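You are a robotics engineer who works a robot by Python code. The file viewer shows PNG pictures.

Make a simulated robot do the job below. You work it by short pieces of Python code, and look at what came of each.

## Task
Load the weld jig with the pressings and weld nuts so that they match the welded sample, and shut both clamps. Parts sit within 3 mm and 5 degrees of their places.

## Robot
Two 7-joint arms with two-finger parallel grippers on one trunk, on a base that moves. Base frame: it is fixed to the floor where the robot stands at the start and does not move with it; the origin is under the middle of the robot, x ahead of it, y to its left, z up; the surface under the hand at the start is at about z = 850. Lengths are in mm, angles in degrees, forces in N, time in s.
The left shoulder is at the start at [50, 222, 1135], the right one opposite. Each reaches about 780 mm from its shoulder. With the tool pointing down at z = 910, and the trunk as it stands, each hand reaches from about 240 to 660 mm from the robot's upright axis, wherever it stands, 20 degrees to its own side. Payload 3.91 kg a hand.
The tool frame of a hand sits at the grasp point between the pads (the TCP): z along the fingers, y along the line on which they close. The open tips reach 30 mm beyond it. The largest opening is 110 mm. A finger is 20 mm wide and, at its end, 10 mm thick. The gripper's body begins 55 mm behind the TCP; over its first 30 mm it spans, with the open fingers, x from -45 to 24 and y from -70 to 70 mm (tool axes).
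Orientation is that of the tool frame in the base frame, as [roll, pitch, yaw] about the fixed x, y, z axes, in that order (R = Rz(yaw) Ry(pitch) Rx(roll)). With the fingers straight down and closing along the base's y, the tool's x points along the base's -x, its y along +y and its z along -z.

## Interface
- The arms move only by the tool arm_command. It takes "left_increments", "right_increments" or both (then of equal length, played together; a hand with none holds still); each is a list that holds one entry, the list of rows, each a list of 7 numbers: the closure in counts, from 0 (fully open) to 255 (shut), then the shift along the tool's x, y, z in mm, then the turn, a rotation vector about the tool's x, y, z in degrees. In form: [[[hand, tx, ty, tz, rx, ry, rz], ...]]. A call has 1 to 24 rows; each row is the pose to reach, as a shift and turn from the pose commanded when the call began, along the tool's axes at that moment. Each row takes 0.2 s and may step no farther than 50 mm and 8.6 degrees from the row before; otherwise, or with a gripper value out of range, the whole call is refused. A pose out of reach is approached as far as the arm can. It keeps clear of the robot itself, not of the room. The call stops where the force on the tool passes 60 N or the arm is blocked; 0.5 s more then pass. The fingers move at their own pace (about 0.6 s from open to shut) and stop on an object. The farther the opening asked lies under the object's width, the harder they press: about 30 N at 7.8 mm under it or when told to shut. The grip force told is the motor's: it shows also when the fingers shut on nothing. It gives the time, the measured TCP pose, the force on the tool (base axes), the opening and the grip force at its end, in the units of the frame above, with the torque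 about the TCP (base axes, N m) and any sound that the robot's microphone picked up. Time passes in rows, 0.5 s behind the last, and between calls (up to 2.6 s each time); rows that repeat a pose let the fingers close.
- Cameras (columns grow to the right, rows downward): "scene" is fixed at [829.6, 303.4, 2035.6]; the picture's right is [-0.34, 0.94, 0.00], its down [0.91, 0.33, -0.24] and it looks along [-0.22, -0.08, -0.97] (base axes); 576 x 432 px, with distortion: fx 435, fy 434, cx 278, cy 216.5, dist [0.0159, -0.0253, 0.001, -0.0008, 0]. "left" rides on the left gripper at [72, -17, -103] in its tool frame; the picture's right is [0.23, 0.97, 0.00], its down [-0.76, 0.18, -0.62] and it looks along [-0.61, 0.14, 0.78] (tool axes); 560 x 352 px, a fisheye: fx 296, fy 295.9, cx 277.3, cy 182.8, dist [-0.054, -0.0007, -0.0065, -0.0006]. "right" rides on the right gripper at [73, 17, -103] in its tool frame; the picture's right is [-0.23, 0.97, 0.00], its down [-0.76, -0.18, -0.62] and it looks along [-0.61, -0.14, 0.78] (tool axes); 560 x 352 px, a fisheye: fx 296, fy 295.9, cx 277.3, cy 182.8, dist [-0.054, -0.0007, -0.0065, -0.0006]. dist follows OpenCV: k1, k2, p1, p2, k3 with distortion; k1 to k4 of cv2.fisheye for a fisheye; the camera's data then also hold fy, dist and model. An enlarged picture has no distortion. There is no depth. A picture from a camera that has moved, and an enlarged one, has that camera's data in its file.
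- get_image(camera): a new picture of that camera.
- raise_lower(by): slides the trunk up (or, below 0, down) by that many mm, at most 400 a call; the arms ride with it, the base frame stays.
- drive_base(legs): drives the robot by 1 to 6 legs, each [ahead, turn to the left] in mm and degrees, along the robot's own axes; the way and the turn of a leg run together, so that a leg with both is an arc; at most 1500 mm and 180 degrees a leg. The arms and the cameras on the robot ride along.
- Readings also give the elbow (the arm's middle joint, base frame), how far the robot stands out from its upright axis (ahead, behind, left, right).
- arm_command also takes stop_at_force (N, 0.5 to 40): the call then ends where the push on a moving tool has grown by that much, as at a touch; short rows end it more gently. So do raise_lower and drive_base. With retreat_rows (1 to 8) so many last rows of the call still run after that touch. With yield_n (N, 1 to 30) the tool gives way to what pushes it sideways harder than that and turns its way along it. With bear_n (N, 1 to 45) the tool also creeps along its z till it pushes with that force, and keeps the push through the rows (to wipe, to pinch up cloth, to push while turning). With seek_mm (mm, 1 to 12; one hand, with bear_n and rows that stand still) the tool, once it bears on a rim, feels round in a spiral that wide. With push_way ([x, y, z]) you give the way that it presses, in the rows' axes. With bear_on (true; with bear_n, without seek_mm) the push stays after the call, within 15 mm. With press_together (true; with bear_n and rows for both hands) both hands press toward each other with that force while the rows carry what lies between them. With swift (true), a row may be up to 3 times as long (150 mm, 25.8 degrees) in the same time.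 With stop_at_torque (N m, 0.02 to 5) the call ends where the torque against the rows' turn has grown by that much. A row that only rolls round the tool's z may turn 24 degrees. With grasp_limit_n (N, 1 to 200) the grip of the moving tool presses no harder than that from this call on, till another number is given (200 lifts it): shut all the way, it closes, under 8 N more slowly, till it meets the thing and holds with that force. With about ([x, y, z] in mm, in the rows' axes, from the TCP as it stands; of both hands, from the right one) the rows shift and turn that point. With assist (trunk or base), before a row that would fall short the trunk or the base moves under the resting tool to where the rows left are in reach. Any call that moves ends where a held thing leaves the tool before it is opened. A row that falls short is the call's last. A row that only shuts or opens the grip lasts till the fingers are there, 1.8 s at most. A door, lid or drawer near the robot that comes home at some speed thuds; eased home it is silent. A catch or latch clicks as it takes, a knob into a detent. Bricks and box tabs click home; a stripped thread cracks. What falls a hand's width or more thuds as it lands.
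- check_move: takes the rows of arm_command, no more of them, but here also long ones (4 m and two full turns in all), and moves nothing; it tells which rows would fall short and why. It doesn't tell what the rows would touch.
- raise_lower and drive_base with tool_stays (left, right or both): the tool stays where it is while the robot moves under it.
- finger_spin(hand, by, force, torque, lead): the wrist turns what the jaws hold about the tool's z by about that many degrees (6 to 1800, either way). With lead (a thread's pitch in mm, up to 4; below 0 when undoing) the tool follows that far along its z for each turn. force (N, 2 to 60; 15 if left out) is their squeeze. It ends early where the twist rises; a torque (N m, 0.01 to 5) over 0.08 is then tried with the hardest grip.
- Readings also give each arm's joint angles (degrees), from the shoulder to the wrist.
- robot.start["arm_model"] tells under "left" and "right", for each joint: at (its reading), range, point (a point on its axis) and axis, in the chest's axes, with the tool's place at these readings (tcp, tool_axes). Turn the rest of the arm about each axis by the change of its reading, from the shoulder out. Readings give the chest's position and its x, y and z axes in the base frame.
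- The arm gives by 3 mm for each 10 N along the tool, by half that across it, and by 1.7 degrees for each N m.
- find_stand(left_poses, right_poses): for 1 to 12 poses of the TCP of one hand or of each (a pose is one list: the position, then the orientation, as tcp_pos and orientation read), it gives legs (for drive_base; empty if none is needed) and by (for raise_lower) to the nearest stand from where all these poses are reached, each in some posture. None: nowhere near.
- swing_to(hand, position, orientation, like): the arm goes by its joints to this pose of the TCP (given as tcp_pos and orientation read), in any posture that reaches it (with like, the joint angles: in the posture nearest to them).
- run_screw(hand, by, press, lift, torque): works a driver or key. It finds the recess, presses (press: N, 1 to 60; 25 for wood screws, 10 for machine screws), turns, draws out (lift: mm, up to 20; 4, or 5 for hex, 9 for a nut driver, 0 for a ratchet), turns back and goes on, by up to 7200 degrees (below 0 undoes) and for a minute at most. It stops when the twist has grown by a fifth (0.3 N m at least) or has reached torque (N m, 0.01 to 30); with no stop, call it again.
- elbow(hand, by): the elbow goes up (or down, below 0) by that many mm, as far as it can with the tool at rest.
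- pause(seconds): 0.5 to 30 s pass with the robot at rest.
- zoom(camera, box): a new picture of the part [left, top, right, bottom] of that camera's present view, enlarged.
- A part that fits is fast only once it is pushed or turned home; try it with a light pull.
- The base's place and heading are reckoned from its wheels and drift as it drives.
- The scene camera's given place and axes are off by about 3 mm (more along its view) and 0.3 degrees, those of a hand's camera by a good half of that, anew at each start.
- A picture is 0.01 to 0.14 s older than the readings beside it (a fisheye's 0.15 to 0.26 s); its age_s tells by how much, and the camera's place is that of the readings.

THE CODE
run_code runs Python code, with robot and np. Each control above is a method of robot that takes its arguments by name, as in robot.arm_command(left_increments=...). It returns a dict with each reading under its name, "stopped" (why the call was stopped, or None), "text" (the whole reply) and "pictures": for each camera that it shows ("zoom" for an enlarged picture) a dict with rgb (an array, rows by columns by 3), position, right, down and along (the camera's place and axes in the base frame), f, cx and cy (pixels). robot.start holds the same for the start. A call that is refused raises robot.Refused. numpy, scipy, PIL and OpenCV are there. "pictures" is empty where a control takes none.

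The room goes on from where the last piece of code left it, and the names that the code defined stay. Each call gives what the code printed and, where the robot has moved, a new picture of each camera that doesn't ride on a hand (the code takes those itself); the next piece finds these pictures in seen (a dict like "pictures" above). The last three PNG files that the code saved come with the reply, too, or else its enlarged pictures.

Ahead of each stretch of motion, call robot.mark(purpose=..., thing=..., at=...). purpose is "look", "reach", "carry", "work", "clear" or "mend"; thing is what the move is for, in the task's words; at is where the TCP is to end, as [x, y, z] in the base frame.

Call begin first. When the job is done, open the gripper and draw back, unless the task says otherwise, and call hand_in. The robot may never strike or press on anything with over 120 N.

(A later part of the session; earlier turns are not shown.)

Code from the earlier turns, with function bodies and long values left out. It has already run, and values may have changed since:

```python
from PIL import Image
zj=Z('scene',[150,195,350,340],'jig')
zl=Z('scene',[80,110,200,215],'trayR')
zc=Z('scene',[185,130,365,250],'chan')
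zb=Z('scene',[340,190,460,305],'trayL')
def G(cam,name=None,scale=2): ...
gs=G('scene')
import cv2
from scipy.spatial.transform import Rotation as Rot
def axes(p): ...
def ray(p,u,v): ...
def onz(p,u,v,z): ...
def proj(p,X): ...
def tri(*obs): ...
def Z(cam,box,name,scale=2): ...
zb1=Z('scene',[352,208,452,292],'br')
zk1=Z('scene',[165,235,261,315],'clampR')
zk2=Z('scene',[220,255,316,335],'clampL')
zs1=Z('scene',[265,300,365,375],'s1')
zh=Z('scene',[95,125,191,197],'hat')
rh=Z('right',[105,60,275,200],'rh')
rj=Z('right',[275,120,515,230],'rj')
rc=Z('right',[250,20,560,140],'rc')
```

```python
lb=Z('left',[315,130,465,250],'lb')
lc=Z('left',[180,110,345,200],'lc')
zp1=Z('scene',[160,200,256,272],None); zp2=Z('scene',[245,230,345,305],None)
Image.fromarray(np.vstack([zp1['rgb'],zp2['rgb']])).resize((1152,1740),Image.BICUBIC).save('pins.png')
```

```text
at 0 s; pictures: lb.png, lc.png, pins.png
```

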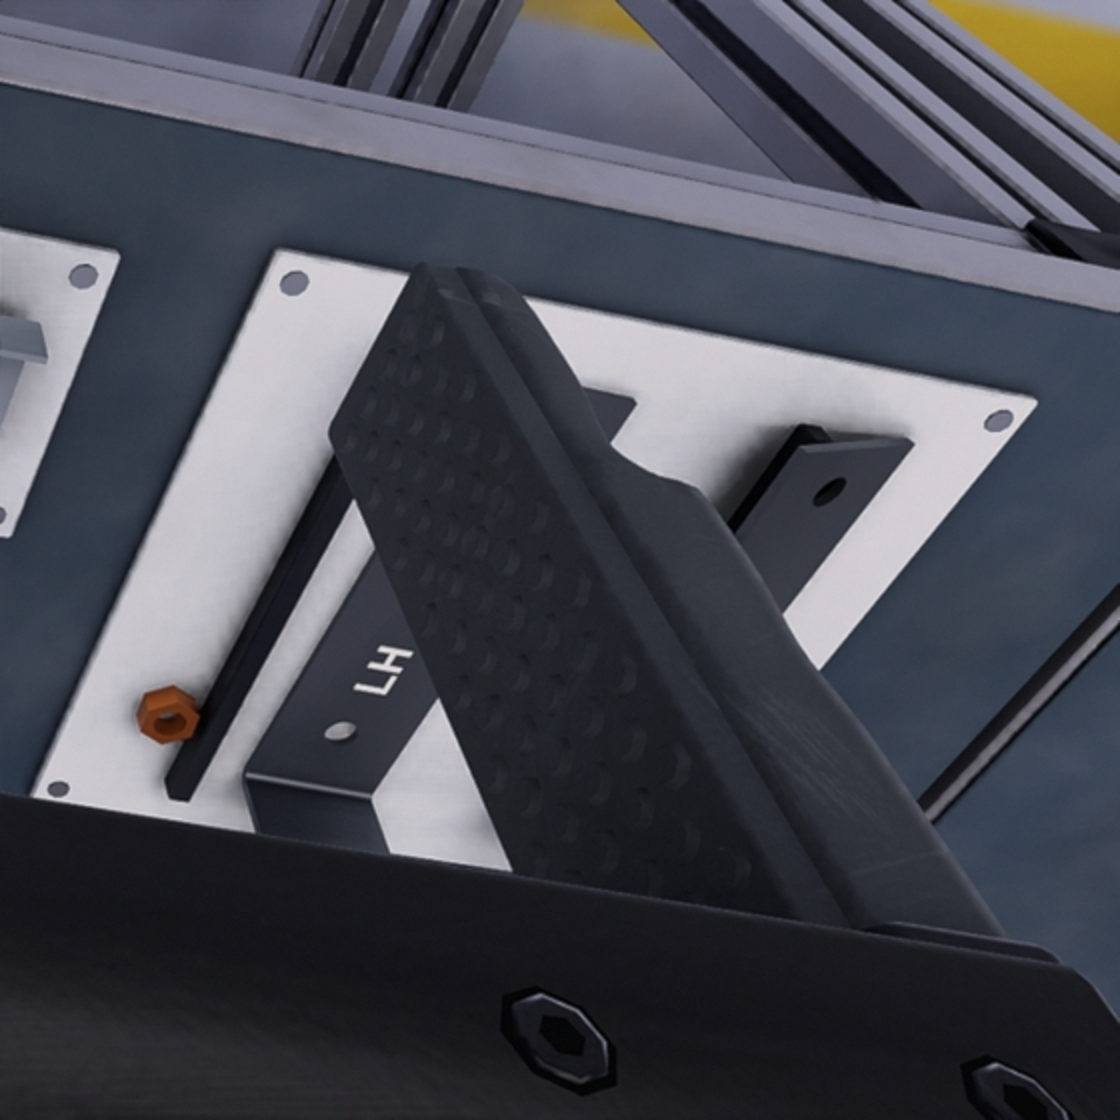

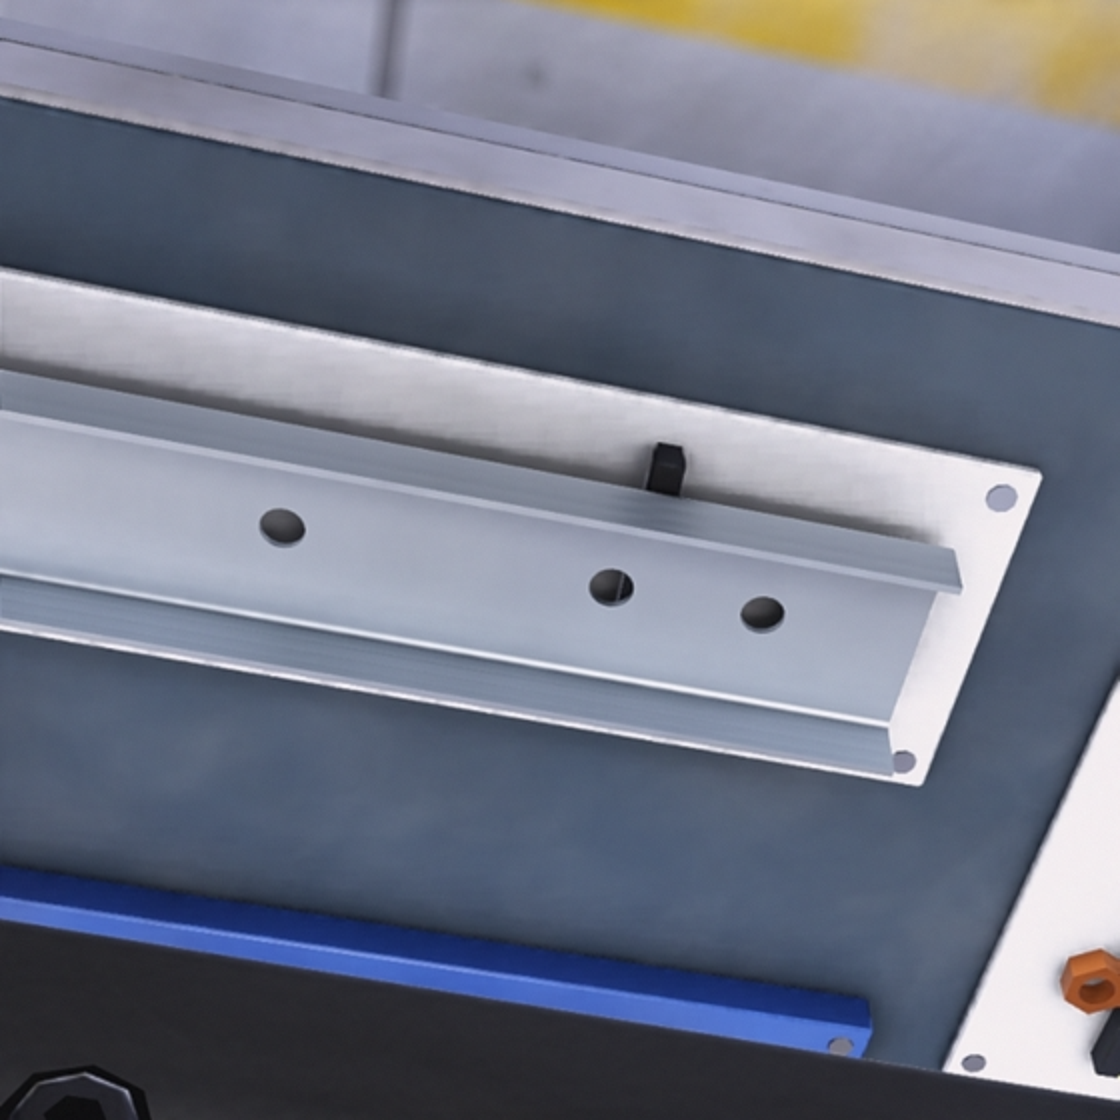

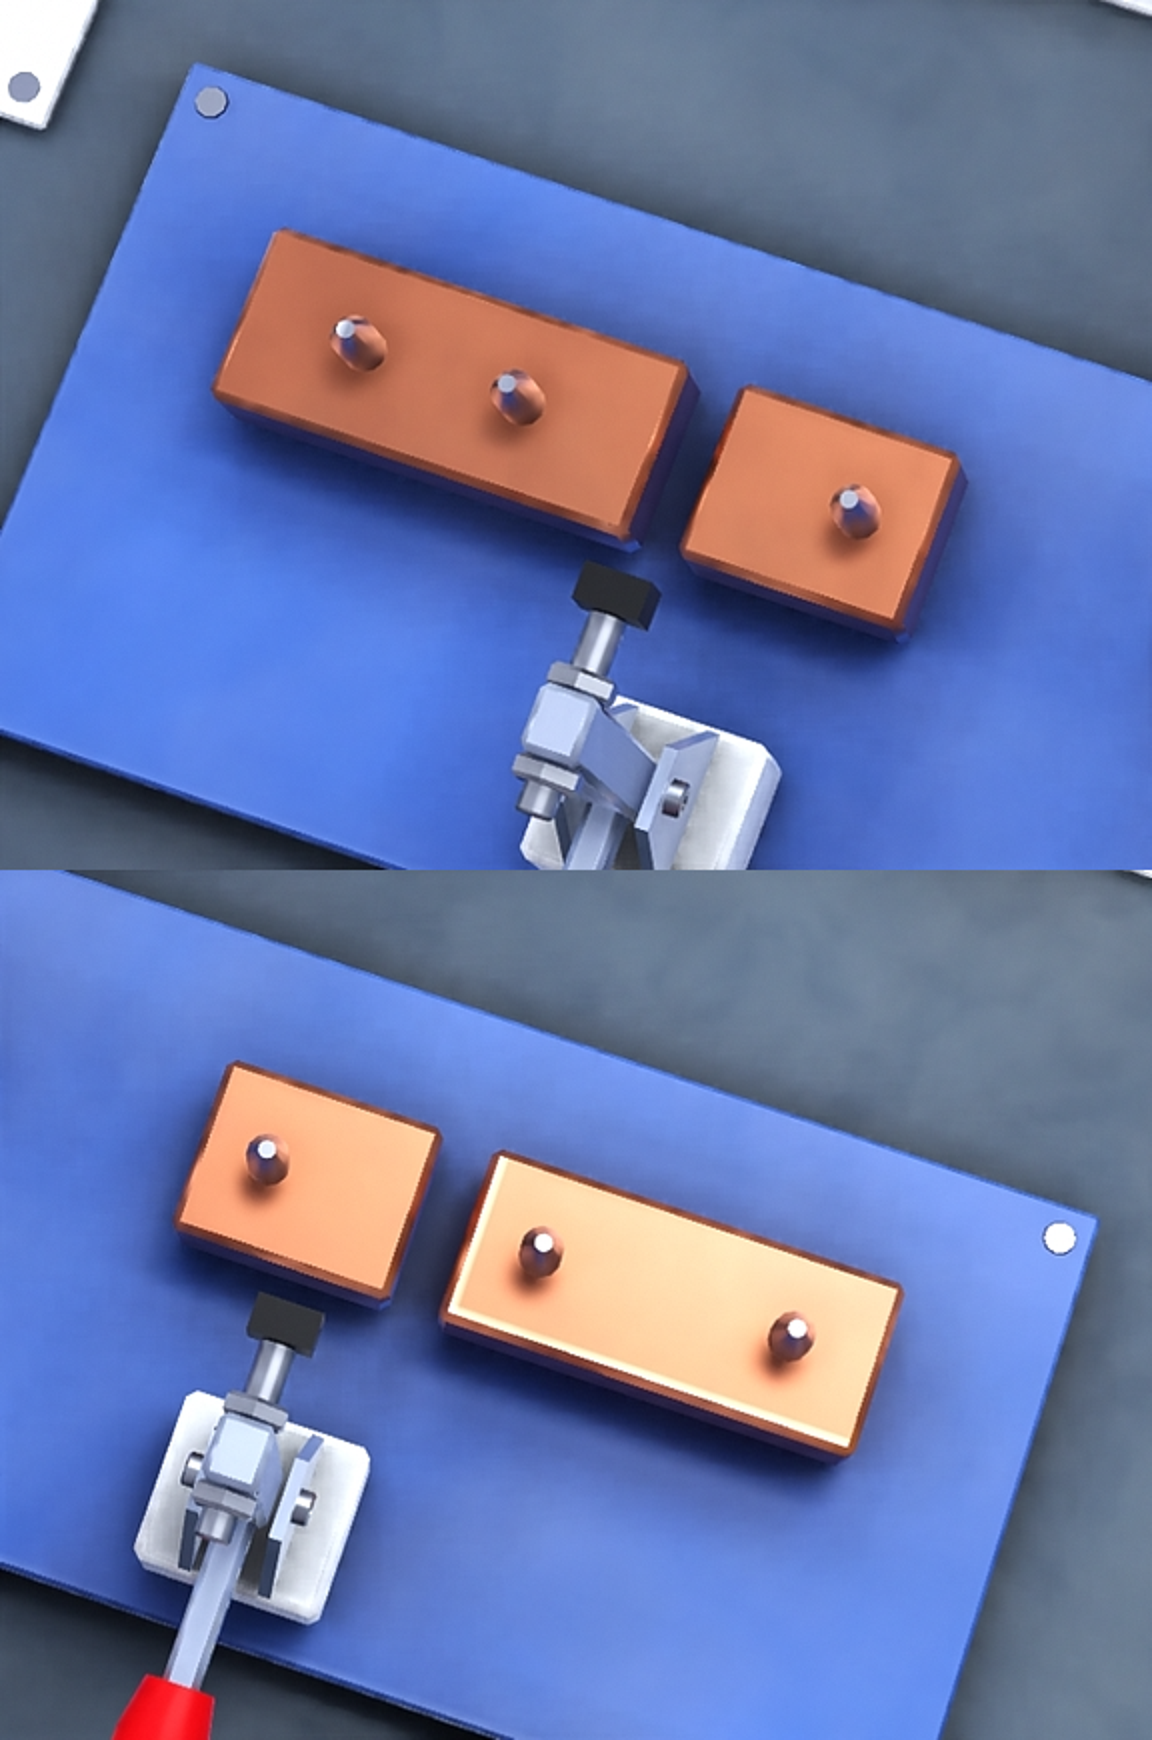

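```python
from scipy.optimize import least_squares
OBS=[]
def ob(p,cam,view,s,**pts):
    for n,(u,v) in pts.items():
        o,d=ray(p,(u+.5)/s-.5,(v+.5)/s-.5)
        M=axes(p)
        OBS.append(dict(n=n,cam=cam,view=view,o=o,M=M,dc=M@d))
ob(zl,'scene','s',1,TRa=(209,48),TRb=(488,138),TRc=(378,402),TRd=(90,305))
ob(zc,'scene','s',1,TCa=(66,96),TCb=(534,248),TCc=(506,336),TCd=(31,179),c1=(95,144),c2=(158,164),c3=(229,187),c4=(340.5,224),c5=(427,252),c6=(468.5,266))
ob(zb,'scene','s',1,TLa=(181,47),TLb=(462,137),TLc=(395,402),TLd=(105,305))
ob(zb1,'scene','s',2,TLb=(1030,190),TLd=(55,650),LH1=(541,140),LH2=(470,366),LH3=(405,577),RH1=(868,224),RH2=(794,506),RH3=(758,643),n4=(189,511),RHa=(811,138),RHb=(948,203),LHa=(476,60),LHb=(639,116))
ob(zp1,'scene','s',2,Ja=(211,102),TRc=(23,87),p1=(344,328),p2=(506,383),p3=(849,498))
ob(zp2,'scene','s',2,Jb=(1059,368),p4=(266,278),p5=(543,371),p6=(797,458))
ob(zs1,'scene','s',2,Jc=(646,155))
ob(zh,'scene','s',2,TRb=(1124,222),h1=(423,231),h2=(825,362),hc=(581,238),n1=(144,549),n2=(340,614),n3=(537,680),ha=(324,107),hb=(1001,329),hd=(249,267),he=(933,491))
ob(rh,'right','r0',2,TRa=(119,484),TRb=(825,296),TRc=(1041,889),TCa=(1039,280),h2=(731,564),hc=(528,662),n3=(756,855),ha=(257,604),hb=(822,463),hd=(340,729),he=(875,603))
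ob(rc,'right','r0',2,TCa=(22,862),TCb=(660,694),TCc=(607,827),TCd=(49,955),TLa=(768,649),TLd=(624,940),LH1=(899,665),LH2=(824,779),LH3=(769,863),RH1=(1099,609),RH2=(983,764),RH3=(937,823),n4=(690,886),LHa=(875,645),LHb=(964,624))
ob(rj,'right','r0',2,TCc=(1089,127),Ja=(28,566),Jb=(1037,364),Jc=(931,606),c1=(76,268),c2=(219,233),c3=(385,192),c4=(664,123),c5=(897,66),c6=(1013,37),p1=(170,670),p2=(248,657),p3=(414,627),p5=(799,556),p6=(945,531))
ob(lb,'left','l0',2,TCb=(83,276),TLa=(294,283),TLb=(998,420),TLd=(58,789),LH3=(341,731),RH1=(829,491),n4=(168,722),RHa=(805,450),RHb=(914,443),LHb=(635,403))
ob(lc,'left','l0',2,TCb=(1001,497),TCc=(903,761),TLd=(973,1062),Jb=(840,1046),c4=(282,527),c5=(611,586),c6=(762,614))
CAL={c:np.zeros(6) for c in ['scene','left','right']}; VW={}; PT={}
def oray(b,cal=None,vw=None):
    e=(cal or CAL)[b['cam']]+(vw if vw is not None else VW).get(b['view'],0)
    return b['o']+b['M'].T@e[:3], b['M'].T@(b['dc']+np.cross(np.radians(e[3:]),b['dc']))
def trib(bs):
    A=np.zeros((3,3));B=np.zeros(3)
    for b in bs:
        o,d=oray(b);d=d/np.linalg.norm(d);P=np.eye(3)-np.outer(d,d);A+=P;B+=P@o
    return np.linalg.solve(A,B)
EXTRA=[]
def BA(show=True):
    global CAL,VW,PT
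    names=sorted({b['n'] for b in OBS if len({c['view'] for c in OBS if c['n']==b['n']})>1})
    views=sorted({b['view'] for b in OBS if b['view']!='s'})
    cams=['scene','left','right']
    bs=[b for b in OBS if b['n'] in names]
    O=np.array([b['o'] for b in bs]);M=np.array([b['M'] for b in bs]);D=np.array([b['dc'] for b in bs])
    ci=np.array([cams.index(b['cam']) for b in bs]);vi=np.array([views.index(b['view']) if b['view']!='s' else -1 for b in bs]);ni=np.array([names.index(b['n']) for b in bs])
    X0=np.array([trib([b for b in bs if b['n']==n]) for n in names])
    x0=np.r_[np.zeros(18+6*len(views)),X0.ravel()]
    sg=np.array([[3,3,5,.3,.3,.3],[1.5,1.5,2,.17,.17,.17],[1.5,1.5,2,.17,.17,.17]])
    def un(x): return x[:18].reshape(3,6),x[18:18+6*len(views)].reshape(-1,6),x[18+6*len(views):].reshape(-1,3)
    def res(x,only=False):
        c,v,X=un(x); e=c[ci]+np.vstack([v,np.zeros(6)])[vi]
        q=np.einsum('nij,nj->ni',M,X[ni]-O)-e[:,:3]
        d=D+np.cross(np.radians(e[:,3:]),D)
        r=np.cross(q,d)
        if only: return r
        P=dict(zip(names,X)); ex=[]
        for grp in (['T'],['J'],['p'],['c']):
            z=np.array([P[n][2] for n in names if n[0] in grp and len(n)<=3])
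            if len(z): ex+=list((z-z.mean())/.15)
        for f in EXTRA: ex+=list(f(P))
        return np.r_[(r/.3).ravel(),(c/sg).ravel(),(v/np.array([.5,.5,.5,.08,.08,.08])).ravel(),ex]
    s=least_squares(res,x0,loss='soft_l1',f_scale=2)
    c,v,X=un(s.x); CAL=dict(zip(cams,c));VW=dict(zip(views,v));PT=dict(zip(names,X))
    r=np.linalg.norm(res(s.x,True),axis=1)
    print('rms',r.mean().round(2),[(b['n'],b['view'],round(x,1)) for b,x in zip(bs,r) if x>.8])
    for k in cams: print(k,np.round(CAL[k],2).tolist())
    if show:
        for n in names:
            if show is True or n in show: print(n,PT[n])
BA()
```

```text
rms 0.22 [('TCc', 's', np.float64(0.9)), ('RH1', 'r0', np.float64(1.7))]
scene [-1.35, -0.97, -0.11, 0.14, 0.39, 0.13]
left [-0.35, -0.5, -0.52, 0.03, 0.05, -0.12]
right [1.01, 0.3, 0.39, 0.01, -0.04, 0.03]
Ja [627.4 -59.8 864.2]
Jb [619.6 403.5 864.3]
Jc [763.2 405.9 864.3]
LH1 [452.3 531.6 855.8]
LH2 [518.3 530.8 855.5]
LH3 [578.5 530.4 855.4]
LHa [436.8 508.9 855.8]
LHb [437.2 554.4 856.2]
RH1 [447.2 618.6 863.7]
RH2 [528.  619.4 865.6]
RH3 [566.4 619.5 866.4]
RHa [432.3 596.3 871.8]
RHb [431.8 639.7 855.7]
TCa [442.4 -52.6 854.1]
TCb [434.9 390.3 854.1]
TCc [519.1 391.9 854.1]
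TCd [526.2 -51.  854.1]
TLa [424.  445.6 854.1]
TLb [420.1 660.1 854.1]
TLd [627.6 449.4 854.1]
TRa [ 437.3 -322.1  854.1]
TRb [ 433.7 -108.8  854.1]
TRc [ 637.1 -105.3  854.1]
c1 [479.4  -7.1 865.6]
c2 [478.2  52.4 865.6]
c3 [477.  118.7 865.6]
c4 [475.6 222.5 865.5]
c5 [474.1 302.3 865.6]
c6 [473.6 340.4 865.6]
h2 [ 494.8 -157.7  866. ]
ha [ 475.4 -296.9  865.8]
hb [ 472.6 -122.   865.3]
hc [ 495.5 -209.7  900.2]
hd [ 519.1 -296.4  865.8]
he [ 515.9 -121.4  865.6]
n3 [ 591.4 -188.1  869.2]
n4 [581.9 470.7 861.5]
p1 [673.    2.2 910.9]
p2 [672.6  40.6 911. ]
p3 [671.1 120.4 911. ]
p5 [667.7 290.2 910.9]
p6 [667.2 350.2 910.9]
at 0 s; pictures: none, as the robot has not moved
```

```python
def cray(p,cam,u,v,s=2,view=None):
    o,d=ray(p,(u+.5)/s-.5,(v+.5)/s-.5);M=axes(p)
    return oray(dict(cam=cam,view=view,o=o,M=M,dc=M@d))
def atz(p,cam,u,v,z,s=2,view=None):
    o,d=cray(p,cam,u,v,s,view);return o+d*(z-o[2])/d[2]
def T2(*a):
    A=np.zeros((3,3));B=np.zeros(3);rs=[]
    for x in a:
        o,d=cray(*x);d=d/np.linalg.norm(d);P=np.eye(3)-np.outer(d,d);A+=P;B+=P@o;rs.append((o,P))
    X=np.linalg.solve(A,B);return X,[round(float(np.linalg.norm(P@(X-o))),1) for o,P in rs]
print('edge',atz(gs,'scene',204,209,850),atz(gs,'scene',950,447,850))
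print('handle ends',atz(zk1,'scene',382,795,930),atz(zk2,'scene',394,795,930))
print('pivots',atz(zk1,'scene',612,340,930),atz(zk2,'scene',612,328,930),atz(zk2,'scene',505,291,930))
print('block',T2((zp1,'scene',280,235),(rj,'right',105,622,2,'r0')),T2((zp2,'scene',899,416),(rj,'right',972,459,2,'r0')))
print('flange',T2((lc,'left',961,592,2,'l0'),(rc,'right',677,719,2,'r0')),T2((lc,'left',892,775,2,'l0'),(rc,'right',636,815,2,'r0')))
print('LH tab',T2((zb1,'scene',491,686),(rc,'right',832,905,2,'r0')),T2((zb1,'scene',317,628),(rc,'right',760,917,2,'r0')))
print('RH tab',T2((zb1,'scene',880,805),(rc,'right',991,866,2,'r0')),T2((zb1,'scene',737,745),(rc,'right',955,888,2,'r0')))
zr=Z('scene',[150,0,390,180],'robot')
print(robot.find_stand(left_poses=[[600,630,900,180,0,90],[670,-35,930,180,0,180]],right_poses=[[591,-270,890,180,0,180],[476,170,900,180,0,90],[670,290,920,180,0,180]])['text'])
```

```text
edge [ 404.  -401.4  850. ] [382.9 735.1 850. ]
handle ends [860.9 101.7 930. ] [859.  249.7 930. ]
pivots [746.2 112.6 930. ] [743.8 260.4 930. ] [744.2 234.1 930. ]
block (array([654.7, -25.9, 886.9]), [0.1, 0.1]) (array([647.1, 370. , 888.6]), [0.3, 0.3])
flange (array([444.6, 379.5, 884.2]), [0.3, 0.3]) (array([501.6, 380.8, 884. ]), [0.2, 0.2])
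LH tab (array([605.2, 552. , 890.9]), [0.0, 0.0]) (array([605.4, 506.6, 888.8]), [0.2, 0.2])
RH tab (array([600.2, 654.2, 885.7]), [0.5, 0.5]) (array([601.1, 611.3, 903.9]), [0.0, 0.0])
legs: None
by: None
at 0 s; pictures: scene, robot.png
```

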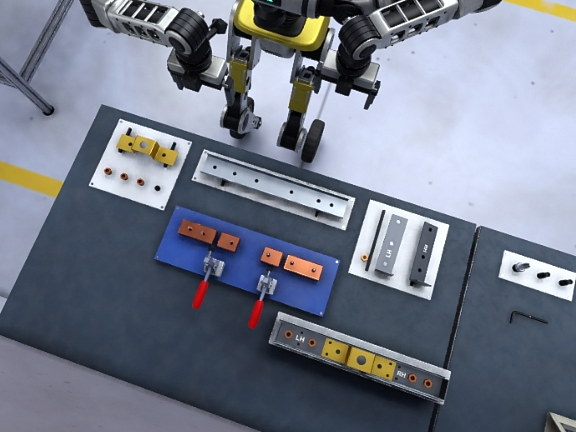

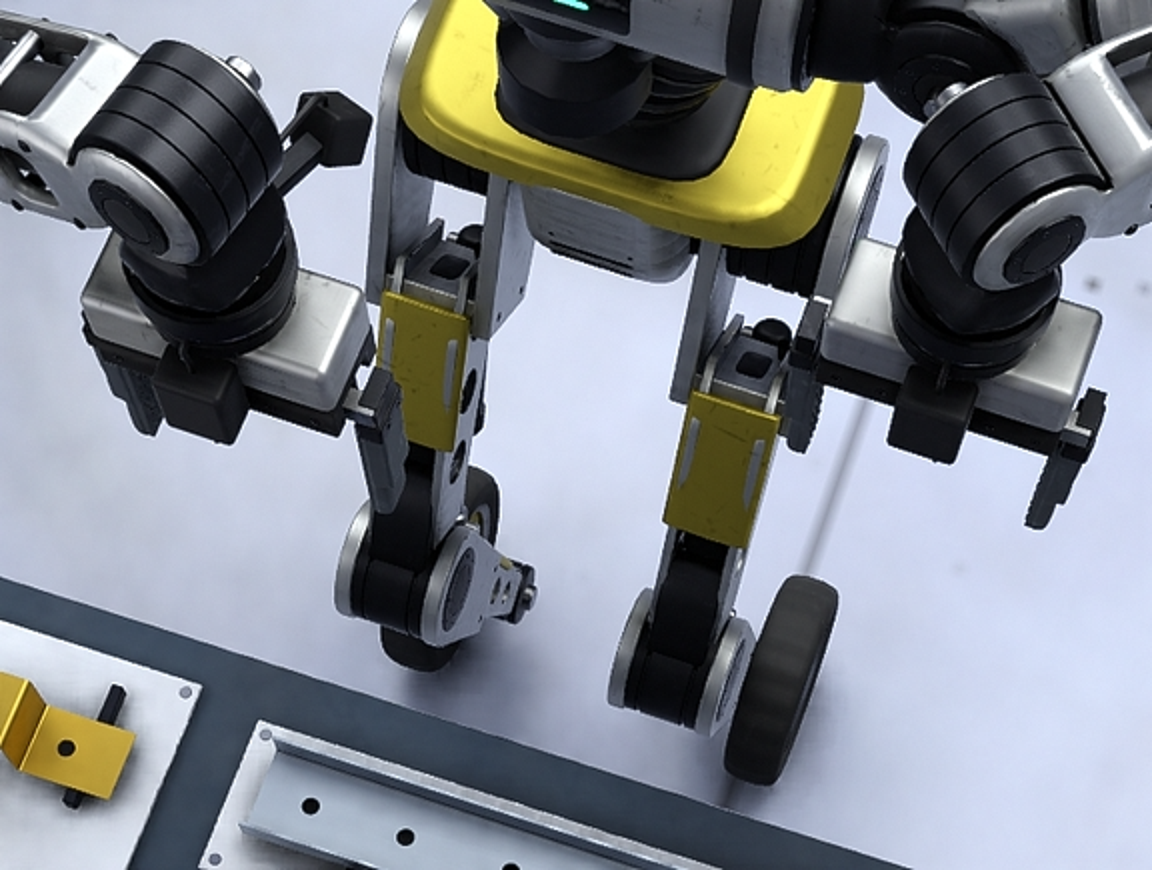

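```python
for z in [800,850,900,950]: print(z,atz(zr,'scene',430,155,z),atz(zr,'scene',760,245,z))
print('wheel',atz(zr,'scene',755,780,100),'chest',atz(zr,'scene',572,5,1100),atz(zr,'scene',572,5,1150))
AM=robot.start['arm_model']
def fk(side,q,full=False):
    m=AM[side];R=np.eye(3);t=np.zeros(3);pts=[];axs=[]
    for i in range(7):
        a=np.array(m['axis'][i]);p=np.array(m['point'][i])
        pts.append(R@p+t);axs.append(R@a)
        Ri=cv2.Rodrigues(a/np.linalg.norm(a)*np.radians(q[i]-m['at'][i]))[0]
        t=t+R@(p-Ri@p);R=R@Ri
    P=R@np.array(m['tcp'])+t;Rt=R@np.array(m['tool_axes']).T
    return (P,Rt,np.array(pts),np.array(axs)) if full else (P,Rt)
def ik(side,P,R,q0,it=60,center=0.0):
    q=np.array(q0,float);rg=np.array(AM[side]['range'])
    for k in range(it):
        p,r,pts,axs=fk(side,q,True)
        e=np.r_[P-p,200*cv2.Rodrigues(R@r.T)[0].ravel()]
        if np.linalg.norm(e)<.2 and (center==0 or k>8): break
        J=np.vstack([np.cross(axs,p-pts).T,200*axs.T])
        e=e*min(1,60/max(1e-9,np.linalg.norm(e)))
        Ji=J.T@np.linalg.inv(J@J.T+100*np.eye(6))
        u=(q-rg.mean(1))/(rg[:,1]-rg[:,0])*2
        dq=Ji@e-center*(np.eye(7)-np.linalg.pinv(J)@J)@(u**7)
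        q=np.clip(q+np.degrees(dq),rg[:,0],rg[:,1])
    p,r=fk(side,q)
    return q,np.linalg.norm(np.r_[P-p,200*cv2.Rodrigues(R@r.T)[0].ravel()])
def RPY(o): return Rot.from_euler('xyz',o,degrees=True).as_matrix()
def Rz(a): return RPY([0,0,a])
def Rx(a): return RPY([a,0,0])
def Ry(a): return RPY([0,a,0])
def DN(a=0): return Rz(a)@RPY([180,0,180])   # fingers down, turned by a from the start heading
rng=np.random.default_rng(0)
def best(side,P,R,ch,n=6):
    rg=np.array(AM[side]['range']);out=[]
    for k in range(n):
        q0=AM[side]['at'] if k==0 else rg.mean(1)+(rg[:,1]-rg[:,0])*.35*rng.uniform(-1,1,7)
        q,e=ik(side,np.array(P)-ch,R,q0,80,.3)
        if e<1.5: out.append((round(float(np.min(np.minimum(q-rg[:,0],rg[:,1]-q)))),q.round().tolist()))
    return sorted(out,reverse=True)[:1]
tests=[('chan+90','right',[476,168,900],DN(90)),('chan-90','right',[476,168,900],DN(-90)),('chan+90','left',[476,168,900],DN(90)),('chan-90','left',[476,168,900],DN(-90)),
('jig+90','right',[670,172,920],DN(90)),('jig-90','right',[670,172,920],DN(-90)),
('RH+90','left',[600,636,900],Rx(-21)@DN(90)),('RH-90','left',[600,636,900],Rx(-21)@DN(-90)),('RHj0','left',[673,-35,930],DN(0)),('RHj180','left',[673,-35,930],DN(180)),
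('LH+90','left',[605,530,895],DN(90)),('LH-90','left',[605,530,895],DN(-90)),('LHj0','left',[667,380,930],DN(0)),
('n1','right',[591,-265,890],DN(0)),('p5','right',[668,290,925],DN(0)),('hat','right',[495,-210,905],DN(0)),('clampR','right',[840,100,945],Ry(-20)@DN(0))]
for ch in ([200,172,1135],[220,172,1085]):
    print(ch)
    for n,s,P,R in tests: print(' ',n,s,best(s,P,R,np.array(ch)))
```

```text
800 [  -4.1 -122.2  800. ] [-14.9 111.2 800. ]
850 [  29.6 -105.   850. ] [ 19.3 118.9 850. ]
900 [ 63.3 -87.9 900. ] [ 53.4 126.7 900. ]
950 [ 97.  -70.7 950. ] [ 87.6 134.4 950. ]
wheel [ 76.3 191.5 100. ] chest [  87.9   18.4 1100. ] [ 127.5   33.6 1150. ]
[200, 172, 1135]
  chan+90 right [(22, [96.0, 14.0, -104.0, 122.0, 88.0, -76.0, 18.0])]
  chan-90 right [(22, [101.0, 13.0, -108.0, 122.0, -89.0, 71.0, 18.0])]
  chan+90 left [(23, [114.0, 5.0, -119.0, 121.0, -81.0, 56.0, 17.0])]
  chan-90 left [(19, [76.0, 15.0, -88.0, 121.0, 78.0, -96.0, 16.0])]
  jig+90 right []
  jig-90 right [(33, [96.0, 10.0, -104.0, 80.0, -81.0, 79.0, -22.0])]
  RH+90 left [(22, [-44.0, 111.0, 15.0, 81.0, -45.0, 66.0, -104.0])]
  RH-90 left [(28, [102.0, 6.0, 115.0, 81.0, 76.0, 87.0, 8.0])]
  RHj0 left []
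  RHj180 left []
  LH+90 left [(36, [100.0, 72.0, -111.0, 106.0, -90.0, 78.0, -56.0])]
  LH-90 left [(8, [120.0, -15.0, 138.0, 106.0, 65.0, 48.0, 21.0])]
  LHj0 left [(14, [71.0, 43.0, -67.0, 97.0, 77.0, -101.0, 50.0])]
  n1 right [(36, [93.0, 81.0, -104.0, 100.0, 89.0, -79.0, 20.0])]
  p5 right [(10, [92.0, -13.0, -99.0, 54.0, 97.0, -84.0, 67.0])]
  hat right [(17, [92.0, 95.0, -101.0, 127.0, -95.0, 83.0, -147.0])]
  clampR right [(32, [92.0, 9.0, -96.0, 51.0, -99.0, 72.0, -136.0])]
[220, 172, 1085]
  chan+90 right [(18, [85.0, 15.0, -85.0, 126.0, 88.0, -96.0, 21.0])]
  chan-90 right [(18, [110.0, 13.0, -104.0, 126.0, -80.0, 71.0, 20.0])]
  chan+90 left [(19, [101.0, 13.0, -97.0, 125.0, -84.0, 80.0, 21.0])]
  chan-90 left []
  jig+90 right [(27, [97.0, 13.0, -94.0, 85.0, 97.0, -88.0, -18.0])]
  jig-90 right [(33, [103.0, 12.0, -103.0, 85.0, -76.0, 82.0, -19.0])]
  RH+90 left [(40, [-24.0, 106.0, 7.0, 87.0, -52.0, 75.0, -97.0])]
  RH-90 left [(28, [105.0, 86.0, -108.0, 87.0, -68.0, 87.0, 90.0])]
  RHj0 left []
  RHj180 left []
  LH+90 left [(23, [-43.0, 111.0, 34.0, 112.0, 101.0, -74.0, 124.0])]
  LH-90 left [(23, [-43.0, 111.0, 33.0, 112.0, 101.0, -74.0, -56.0])]
  LHj0 left [(27, [102.0, 48.0, -100.0, 102.0, -82.0, 88.0, -126.0])]
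  n1 right [(12, [96.0, 85.0, -98.0, 106.0, -90.0, 89.0, -160.0])]
  p5 right [(13, [92.0, -10.0, -87.0, 61.0, 91.0, -93.0, 72.0])]
  hat right [(12, [95.0, 99.0, -92.0, 132.0, -89.0, 93.0, -148.0])]
  clampR right [(36, [97.0, 13.0, -95.0, 60.0, -97.0, 77.0, -132.0])]
at 0 s; pictures: none, as the robot has not moved
```

```python
ST=dict(robot.start)
def pose(side,s=None):
    s=s or ST; return np.array(s[side+'_tcp_pos'],float),RPY(s[side+'_orientation'])
def row(P0,R0,P,R,g): return [int(g)]+[round(float(x),3) for x in np.r_[R0.T@(np.array(P)-P0),np.degrees(Rot.from_matrix(R0.T@R).as_rotvec())]]
def chk(side,wps,off=(0,0,0),hd=0):
    P0,R0=pose(side)
    rows=[row(P0,R0,Rz(-hd)@(np.array(P,float)-off),Rz(-hd)@R,0) for P,R in wps]
    r=robot.check_move(**{side+'_increments':[rows]}); return r['text']
WR=[([476,168,1000],DN(90)),([476,168,897],DN(90)),([520,168,1070],DN(90)),([600,170,1070],DN(0)),([670,172,1070],DN(-90)),([670,172,920],DN(-90)),([670,172,1020],DN(-90)),([495,-210,1000],DN(0)),([495,-210,910],DN(0)),([495,-210,1000],DN(0)),([670,172,1000],DN(0)),([670,172,940],DN(0)),([591,-265,970],DN(0)),([591,-265,890],DN(0)),([591,-265,980],DN(0)),([668,290,980],DN(0)),([668,290,925],DN(0))]
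def WL(a): return [([605,530,990],DN(a)),([605,530,895],DN(a)),([605,530,990],DN(a)),([667,380,990],DN(a+90)),([667,380,930],DN(a+90)),([667,380,1000],DN(a+90)),([600,660,980],Rx(-21)@DN(a)),([600,636,900],Rx(-21)@DN(a)),([600,636,1000],DN(a)),([600,300,1000],DN(a-45)),([673,-35,990],DN(a-90)),([673,-35,930],DN(a-90))]
for off in ([250,135,0],[270,130,0]):
    print(off,'R',chk('right',WR,off))
    for a in (90,-90): print(off,'L',a,chk('left',WL(a),off))
```

```text
[250, 135, 0] R every row is in reach
[250, 135, 0] L 90 left hand would fall short: row 11, 12 (row 11: joint 1, 2 at its end (1 is at the shoulder); short by 271.0 mm and 35.0 degrees; another posture of the arm reaches the last pose; with assist the robot looks for a place from which the rows are in reach)
[250, 135, 0] L -90 left hand would fall short: row 1, 2, 3, 4, 7, 8, 9, 10, 11, 12 (row 1: joint 7 at its end (1 is at the shoulder); short by 117.0 mm and 51.0 degrees; another posture of the arm reaches the last pose; with assist the robot looks for a place from which the rows are in reach)
[270, 130, 0] R right hand would fall short: row 8, 9, 10, 11 (row 8: joint 4 at its end (1 is at the shoulder); short by 57.0 mm and 12.0 degrees; another posture of the arm reaches the last pose; with assist the robot looks for a place from which the rows are in reach)
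[270, 130, 0] L 90 left hand would fall short: row 11, 12 (row 11: joint 1, 2 at its end (1 is at the shoulder); short by 262.0 mm and 34.0 degrees; another posture of the arm reaches the last pose; with assist the robot looks for a place from which the rows are in reach)
[270, 130, 0] L -90 left hand would fall short: row 1, 2, 3, 4, 7, 8, 9, 10, 11, 12 (row 1: joint 7 at its end (1 is at the shoulder); short by 116.0 mm and 51.0 degrees; another posture of the arm reaches the last pose; with assist the robot looks for a place from which the rows are in reach)
at 0 s; pictures: scene
```

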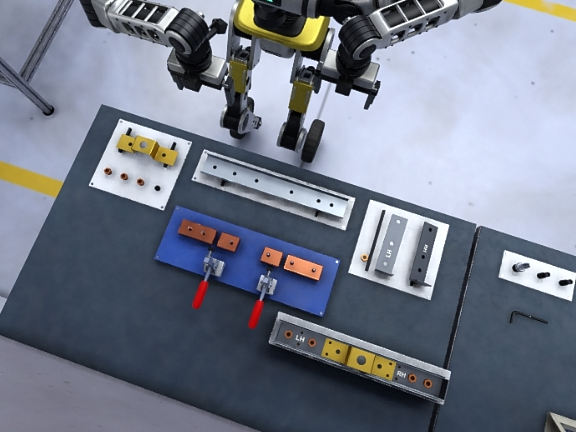

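```python
for ch in ([240,125,1135],[250,125,1135],[250,135,1135],[260,130,1135]):
    ch=np.array(ch);print(ch)
    for n,s,P,R in [('RHj','left',[673,-35,930],DN(0)),('RHj tilt','left',[663,-35,930],Ry(-21)@DN(0)),('RHj tilt up','left',[663,-35,980],Ry(-21)@DN(0)),('RHpick','left',[600,630,905],DN(90)),('p5','right',[668,290,925],DN(0)),('p5up','right',[668,290,965],DN(0)),('hat','right',[495,-210,960],DN(0))]:
        q,e=ik(s,np.array(P)-ch,R,[100,10,-100,70,-85,80,-100],100,.3);print('  ',n,q.round(),round(e,1))
ch=np.array([250,130,1135])
qa=np.array(AM['left']['at'])
for q0 in ([100,72,-111,106,-90,78,-56],[130,72,-130,106,-70,78,-56],[60,72,-60,106,-90,78,-56]):
    qb,e=ik('left',np.array([600,530,1010])-ch,DN(90),q0,100)
    print(qb.round(),e,[ (fk('left',qa+(qb-qa)*t)[0]+ch).round().tolist() for t in (0,.25,.5,.75,1)])
```

```text
[ 240  125 1135]
   RHj [  92.  -19.  -98.   53.  -83.   85. -108.] 0.0
   RHj tilt [  97.  -16. -102.   75. -101.   78.  -87.] 0.0
   RHj tilt up [ 103.  -15. -100.   75.  -95.   81.  -89.] 0.0
   RHpick [  98.   89. -105.   96.  -91.   82.  -83.] 0.1
   p5 [  92.  -20.  -98.   53.  -84.   84. -107.] 0.0
   p5up [  97.  -20.  -96.   53.  -80.   87. -108.] 0.0
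   hat [ 106.   97. -101.  141.  -88.   95. -136.] 0.0
[ 250  125 1135]
   RHj [  93.  -18.  -98.   57.  -83.   84. -106.] 0.0
   RHj tilt [  97.  -16. -103.   77. -101.   79.  -85.] 0.0
   RHj tilt up [ 104.  -15. -100.   77.  -95.   81.  -87.] 0.0
   RHpick [  98.   91. -105.   98.  -91.   83.  -83.] 0.1
   p5 [  92.  -19.  -98.   57.  -84.   84. -105.] 0.0
   p5up [  97.  -19.  -96.   57.  -79.   87. -105.] 0.0
   hat [ 106.   99. -101.  143.  -88.   95. -136.] 0.0
[ 250  135 1135]
   RHj [  92.  -21.  -97.   53.  -83.   85. -107.] 0.0
   RHj tilt [  97.  -18. -102.   74. -101.   79.  -86.] 0.0
   RHj tilt up [103. -17. -99.  74. -95.  81. -88.] 0.0
   RHpick [  98.   91. -105.  100.  -91.   83.  -81.] 0.1
   p5 [  93.  -17.  -98.   60.  -83.   84. -104.] 0.0
   p5up [  98.  -16.  -97.   60.  -79.   86. -104.] 0.0
   hat [ 106.  101. -101.  142.  -88.   96. -139.] 0.1
[ 260  130 1135]
   RHj [  93.  -19.  -98.   58.  -83.   84. -104.] 0.0
   RHj tilt [  97.  -17. -102.   78. -101.   79.  -83.] 0.0
   RHj tilt up [104. -16. -99.  78. -95.  81. -85.] 0.0
   RHpick [  98.   93. -105.  101.  -92.   83.  -82.] 0.1
   p5 [  93.  -17.  -98.   61.  -83.   83. -102.] 0.0
   p5up [  98.  -17.  -96.   61.  -79.   86. -102.] 0.0
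   hat [ 107.  102. -101.  144.  -88.   96. -138.] 0.0
[ 115.   85. -103.  113.  -84.  100.  -62.] 0.0011579489419410642 [[545.0, 405.0, 1148.0], [540.0, 500.0, 1130.0], [543.0, 540.0, 1078.0], [569.0, 535.0, 1030.0], [600.0, 530.0, 1010.0]]
[ 141.   84. -131.  113.  -82.   97.  -62.] 0.009528584204806166 [[545.0, 405.0, 1148.0], [535.0, 507.0, 1127.0], [542.0, 537.0, 1067.0], [574.0, 521.0, 1020.0], [600.0, 530.0, 1010.0]]
[ 70.  85. -55. 113. -86. 104. -61.] 0.0057044105381710624 [[545.0, 405.0, 1148.0], [549.0, 483.0, 1132.0], [553.0, 530.0, 1091.0], [570.0, 541.0, 1044.0], [600.0, 530.0, 1010.0]]
at 0 s; pictures: none, as the robot has not moved
```

```python
def upd(r,sides=('left','right')):
    ST.update({k:v for k,v in r.items() if k not in('pictures',)})
    print('t',r.get('time'),'stopped:',r.get('stopped'),'base',r.get('robot x, y, heading'),'chest',r.get('chest position'),{k:v for k,v in r.items() if k not in robot.start})
    for s in sides:
        print(' ',s,ST[s+'_tcp_pos'],ST[s+'_orientation'],'F',ST[s+'_force'],'T',ST[s+'_torque'],'w',ST[s+'_gripper_width'],'g',ST[s+'_grasp_force'],'q',ST[s+'_joint angles'])
    return r
robot.mark(purpose='reach',thing='channel pressing',at=[638,108,1167])
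r=upd(robot.drive_base(legs=[[40,33],[191,0],[40,-33]]))
print(r['text'])
gl1=G('left');gr1=G('right')
```

```text
t 4.9 stopped: None base [238.9, 124.7, 0.3] chest [237.1, 124.7, 1134.6] {}
  left [531.4, 400.2, 1148.8] [-179.8, -0.1, -179.9] F [-0.4, 0.1, -0.3] T [0.01, -0.02, 0.01] w 110.1 g 0.1 q [-3.8, 123.7, 33.5, 121.1, -46.8, 93.3, -136.1]
  right [640.2, 106.3, 1166.8] [-179.9, -0.1, -179.9] F [0.3, 0.6, 0.3] T [0.0, 0.02, 0.01] w 110.1 g 0.0 q [109.4, 13.0, -72.5, 83.5, -72.2, 112.9, -102.9]
time: 4.9
left_tcp_pos: [531.4, 400.2, 1148.8]
left_orientation: [-179.8, -0.1, -179.9]
left_force: [-0.4, 0.1, -0.3]
left_torque: [0.01, -0.02, 0.01]
left_gripper_width: 110.1
left_grasp_force: 0.1
left_joint angles: [-3.8, 123.7, 33.5, 121.1, -46.8, 93.3, -136.1]
left_elbow: [315.6, 588.8, 1307.8]
right_tcp_pos: [640.2, 106.3, 1166.8]
right_orientation: [-179.9, -0.1, -179.9]
right_force: [0.3, 0.6, 0.3]
right_torque: [0.0, 0.02, 0.01]
right_gripper_width: 110.1
right_grasp_force: 0.0
right_joint angles: [109.4, 13.0, -72.5, 83.5, -72.2, 112.9, -102.9]
right_elbow: [563.9, -146.4, 1239.6]
trunk travel left (down, up): [-377.0, 105.0]
robot x, y, heading: [238.9, 124.7, 0.3]
stands out: [448.0, 293.0, 538.0, 337.0]
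chest position: [237.1, 124.7, 1134.6]
chest axes: [[1.0, 0.0016, 0.0001], [-0.0016, 1.0, -0.0002], [-0.0001, 0.0002, 1.0]]
left {'position': array([ 460.1,  383.1, 1251.6]), 'right': array([-0.2,  1. , -0. ]), 'down': array([0.8, 0.2, 0.6]), 'along': array([ 0.6,  0.1, -0.8]), 'f': 296.0, 'cx': 277.3, 'cy': 182.8, 'fy': 295.9, 'dist': array([-0.1, -0. , -0. , -0. ]), 'model': 'fisheye', 'age_s': 0.236}
right {'position': array([ 567.1,  121.9, 1268.8]), 'right': array([0.2, 1. , 0. ]), 'down': array([ 0.8, -0.2,  0.6]), 'along': array([ 0.6, -0.1, -0.8]), 'f': 296.0, 'cx': 277.3, 'cy': 182.8, 'fy': 295.9, 'dist': array([-0.1, -0. , -0. , -0. ]), 'model': 'fisheye', 'age_s': 0.248}
at 5 s; pictures: scene, left.png, right.png
```

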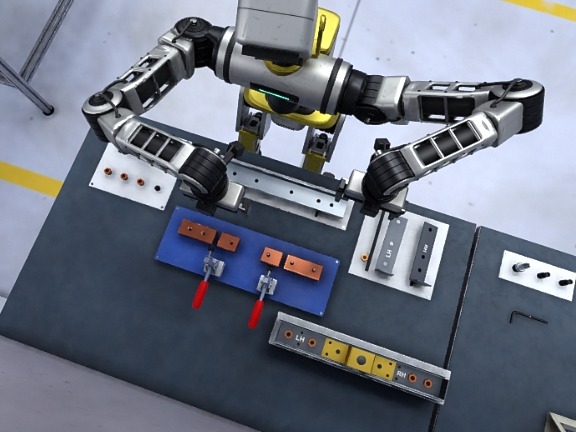

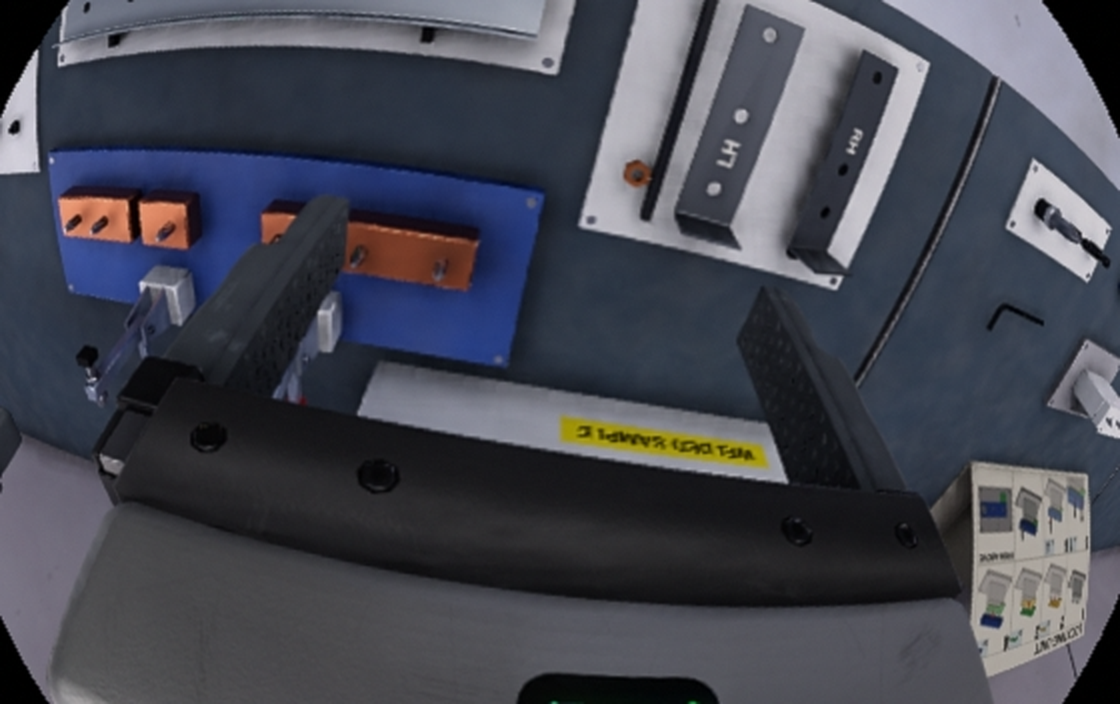

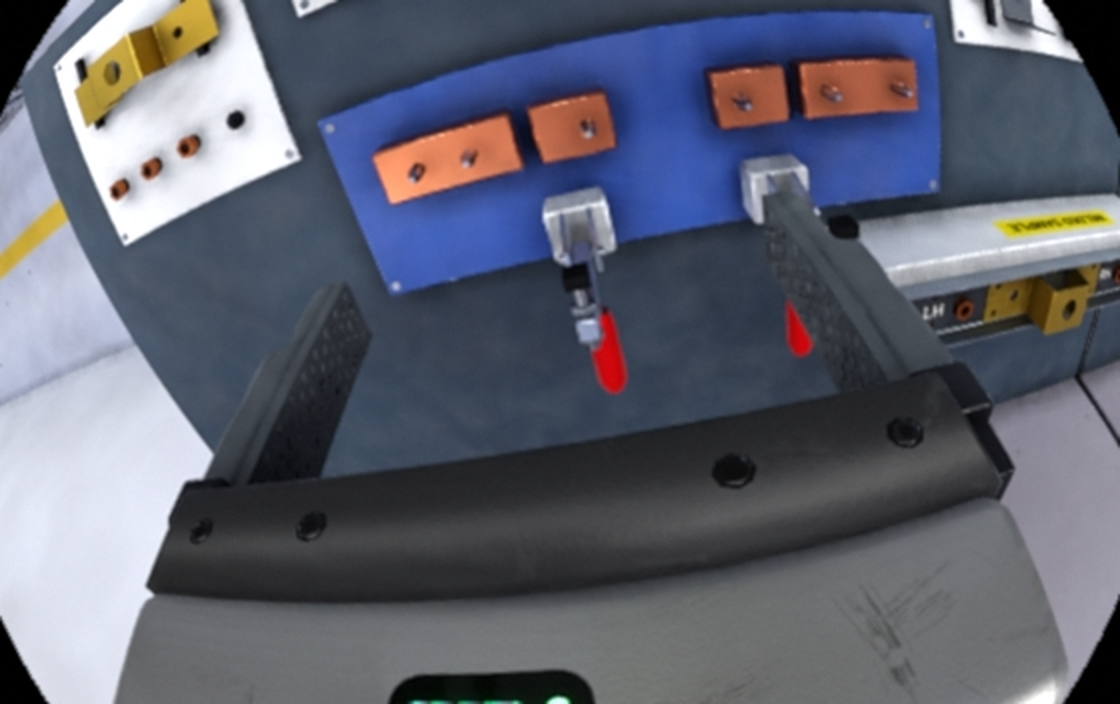

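```python
from scipy import ndimage as ndi
from PIL import ImageDraw
DR=np.zeros(3); OLD=('s','r0','l0'); C0=np.array([600,170,0.])
def campose(p,cam,view=None):
    # corrected place and axes (rows right, down, along)
    e=CAL[cam]+VW.get(view,0);M=axes(p)
    o=np.array(p['position'])+M.T@e[:3];Mc=cv2.Rodrigues(np.radians(e[3:]))[0].T@M
    if cam=='scene' or view in OLD:
        Q=Rz(DR[2]);o=Q@(o-C0)+C0+[DR[0],DR[1],0];Mc=Mc@Q.T
    return o,Mc
def oray(b):
    o,M=campose(dict(position=b['o'],right=b['M'][0],down=b['M'][1],along=b['M'][2]),b['cam'],b['view']);return o,M.T@b['dc']
def cproj(p,cam,X,view=None):
    o,M=campose(p,cam,view);c=(np.array(X,float)-o)@M.T
    if p.get('model')=='fisheye':
        rr=np.hypot(c[...,0],c[...,1]);th=np.arctan2(rr,c[...,2]);k=p['dist'];td=th*(1+k[0]*th**2+k[1]*th**4+k[2]*th**6+k[3]*th**8)
        n=c[...,:2]*(td/np.maximum(rr,1e-9))[...,None]
    else: n=c[...,:2]/c[...,2:]
    return n*[p['f'],p.get('fy',p['f'])]+[p['cx'],p['cy']]
def ZA(g,cam,X,half=30,name=None,view=None):
    u,v=cproj(g,cam,X,view);H,W=g['rgb'].shape[:2]
    if not(3<u<W-3 and 3<v<H-3): return None
    u=np.clip(u,half,W-half);v=np.clip(v,half,H-half)
    return Z(cam,[u-half,v-half,u+half,v+half],name)
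def rect(p,cam,X,hw=12,res=.1,view=None,R=None):
    a=np.arange(-hw,hw+1e-6,res);gx,gy=np.meshgrid(a,a,indexing='ij')   # rows +x, columns +y
    D=np.stack([gx,gy,0*gx],-1)
    if R is not None: D=D@R.T
    uv=cproj(p,cam,np.array(X)+D,view).astype(np.float32)
    return cv2.remap(p['rgb'],uv[...,0],uv[...,1],cv2.INTER_CUBIC),uv
def circ(im,radii,res=.1,srch=7):
    f=im.astype(np.float32);f=cv2.GaussianBlur(f,(0,0),2)
    gy,gx=np.gradient(f,axis=(0,1));mag=np.sqrt((gx**2+gy**2).sum(2))+.5
    A=(gx*gx).sum(2)/mag**1.5;B=(gx*gy).sum(2)/mag**1.5;C=(gy*gy).sum(2)/mag**1.5
    bestv=(-1,);n=im.shape[0]//2;I,J=np.mgrid[:im.shape[0],:im.shape[1]];mask=np.hypot(I-n,J-n)<srch/res
    for r in radii:
        m=int(r/res)+5;y,x=np.mgrid[-m:m+1,-m:m+1].astype(np.float32);d=np.hypot(x,y)+1e-6;w=np.exp(-(d-r/res)**2/4);w/=w.sum()
        c2=(x*x-y*y)/d**2;s2=2*x*y/d**2
        S=cv2.filter2D(A-C,-1,w*c2)+cv2.filter2D(2*B,-1,w*s2);S[~mask]=-1
        i,j=np.unravel_index(S.argmax(),S.shape)
        if S[i,j]>bestv[0]: bestv=(float(S[i,j]),i,j,r)
    return bestv
TILES=[]
def find(g,cam,X,radii,view=None,label='',srch=7,R=None,half=30,p=None):
    p=p or ZA(g,cam,X,half,view=view)
    if p is None: return None
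    hw=srch+max(radii)+1.5
    im,uv=rect(p,cam,X,hw,view=view,R=R);s,i,j,r=circ(im,radii,srch=srch)
    t=Image.fromarray(im);d=ImageDraw.Draw(t);d.ellipse([j-r*10,i-r*10,j+r*10,i+r*10],outline=(0,255,0));t=t.resize((220,220));ImageDraw.Draw(t).text((3,3),f'{label} {view} s{s:.2f} r{r:.1f}',fill=(255,0,255));TILES.append(t)
    off=np.array([i*.1-hw,j*.1-hw,0]);off=off if R is None else R@off
    return dict(p=p,uv=uv[i,j].astype(float),X=np.array(X)+off,s=s,r=r,off=off)
def tiles(name='tiles',w=6):
    if not TILES: return
    im=Image.new('RGB',(220*min(w,len(TILES)),220*((len(TILES)+w-1)//w)))
    for k,t in enumerate(TILES): im.paste(t,(220*(k%w),220*(k//w)))
    im.save(name+'.png');TILES.clear()
ob(zj,'scene','s',1,Jd=(21.5,187))
PT['Jd']=atz(zj,'scene',21.5,187,864.3,1);PT['TRd']=atz(zl,'scene',90,305,854.1,1);PT['TLc']=atz(zb,'scene',395,402,854.1,1)
SCR=[n for n in PT if n[0] in 'TJ']
def scan(g,cam,view,names=None,srch=7):
    out={}
    for n in names or SCR:
        f=find(g,cam,PT[n],[4.,4.25,4.5,4.75] if n[0] in 'TJ' else [5.25,5.5,5.75,6,6.25],view,n,srch)
        if f: out[n]=f;print(view,n,f['off'][:2],round(f['s'],2),f['r'],end=' | ')
    print();return out
fl1=scan(gl1,'left','l1',srch=10);fr1=scan(gr1,'right','r1',srch=10);tiles()
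kl1=ZA(gl1,'left',[735,100,950],50,'kl1');kr1=ZA(gr1,'right',[750,100,920],85,'kr1')
```

```text
l1 Ja [ 2.8 -0.4] 2.66 4.0 | l1 Jb [0.9 0.7] 2.46 4.0 | l1 Jc [1.4 1.1] 2.44 4.0 | l1 TCc [1.2 0.2] 3.51 4.0 | l1 TCd [ 2.8 -0.2] 3.94 4.0 | l1 TLb [ 1.4 -1. ] 3.32 4.0 | l1 TLd [1.2 0.7] 3.78 4.0 | l1 TRc [2.8 0.1] 2.29 4.0 | l1 Jd [ 3.6 -0.1] 2.6 4.0 | l1 TLc [ 1.2 -0.5] 3.99 4.0 | 
r1 Ja [1.2 0.4] 2.89 4.0 | r1 Jb [ 0.9 -0.9] 2.78 4.0 | r1 Jc [ 0.7 -0.8] 2.47 4.0 | r1 TLd [ 1.1 -0.8] 4.5 4.0 | r1 TRa [1.7 0.2] 3.64 4.0 | r1 TRc [1.4 0.1] 3.63 4.0 | r1 Jd [0.9 0.4] 3.11 4.0 | r1 TRd [ 1.7 -0.1] 3.98 4.0 | r1 TLc [ 1.4 -2.1] 3.87 4.0 |
at 5 s; pictures: tiles.png, kl1.png, kr1.png
```

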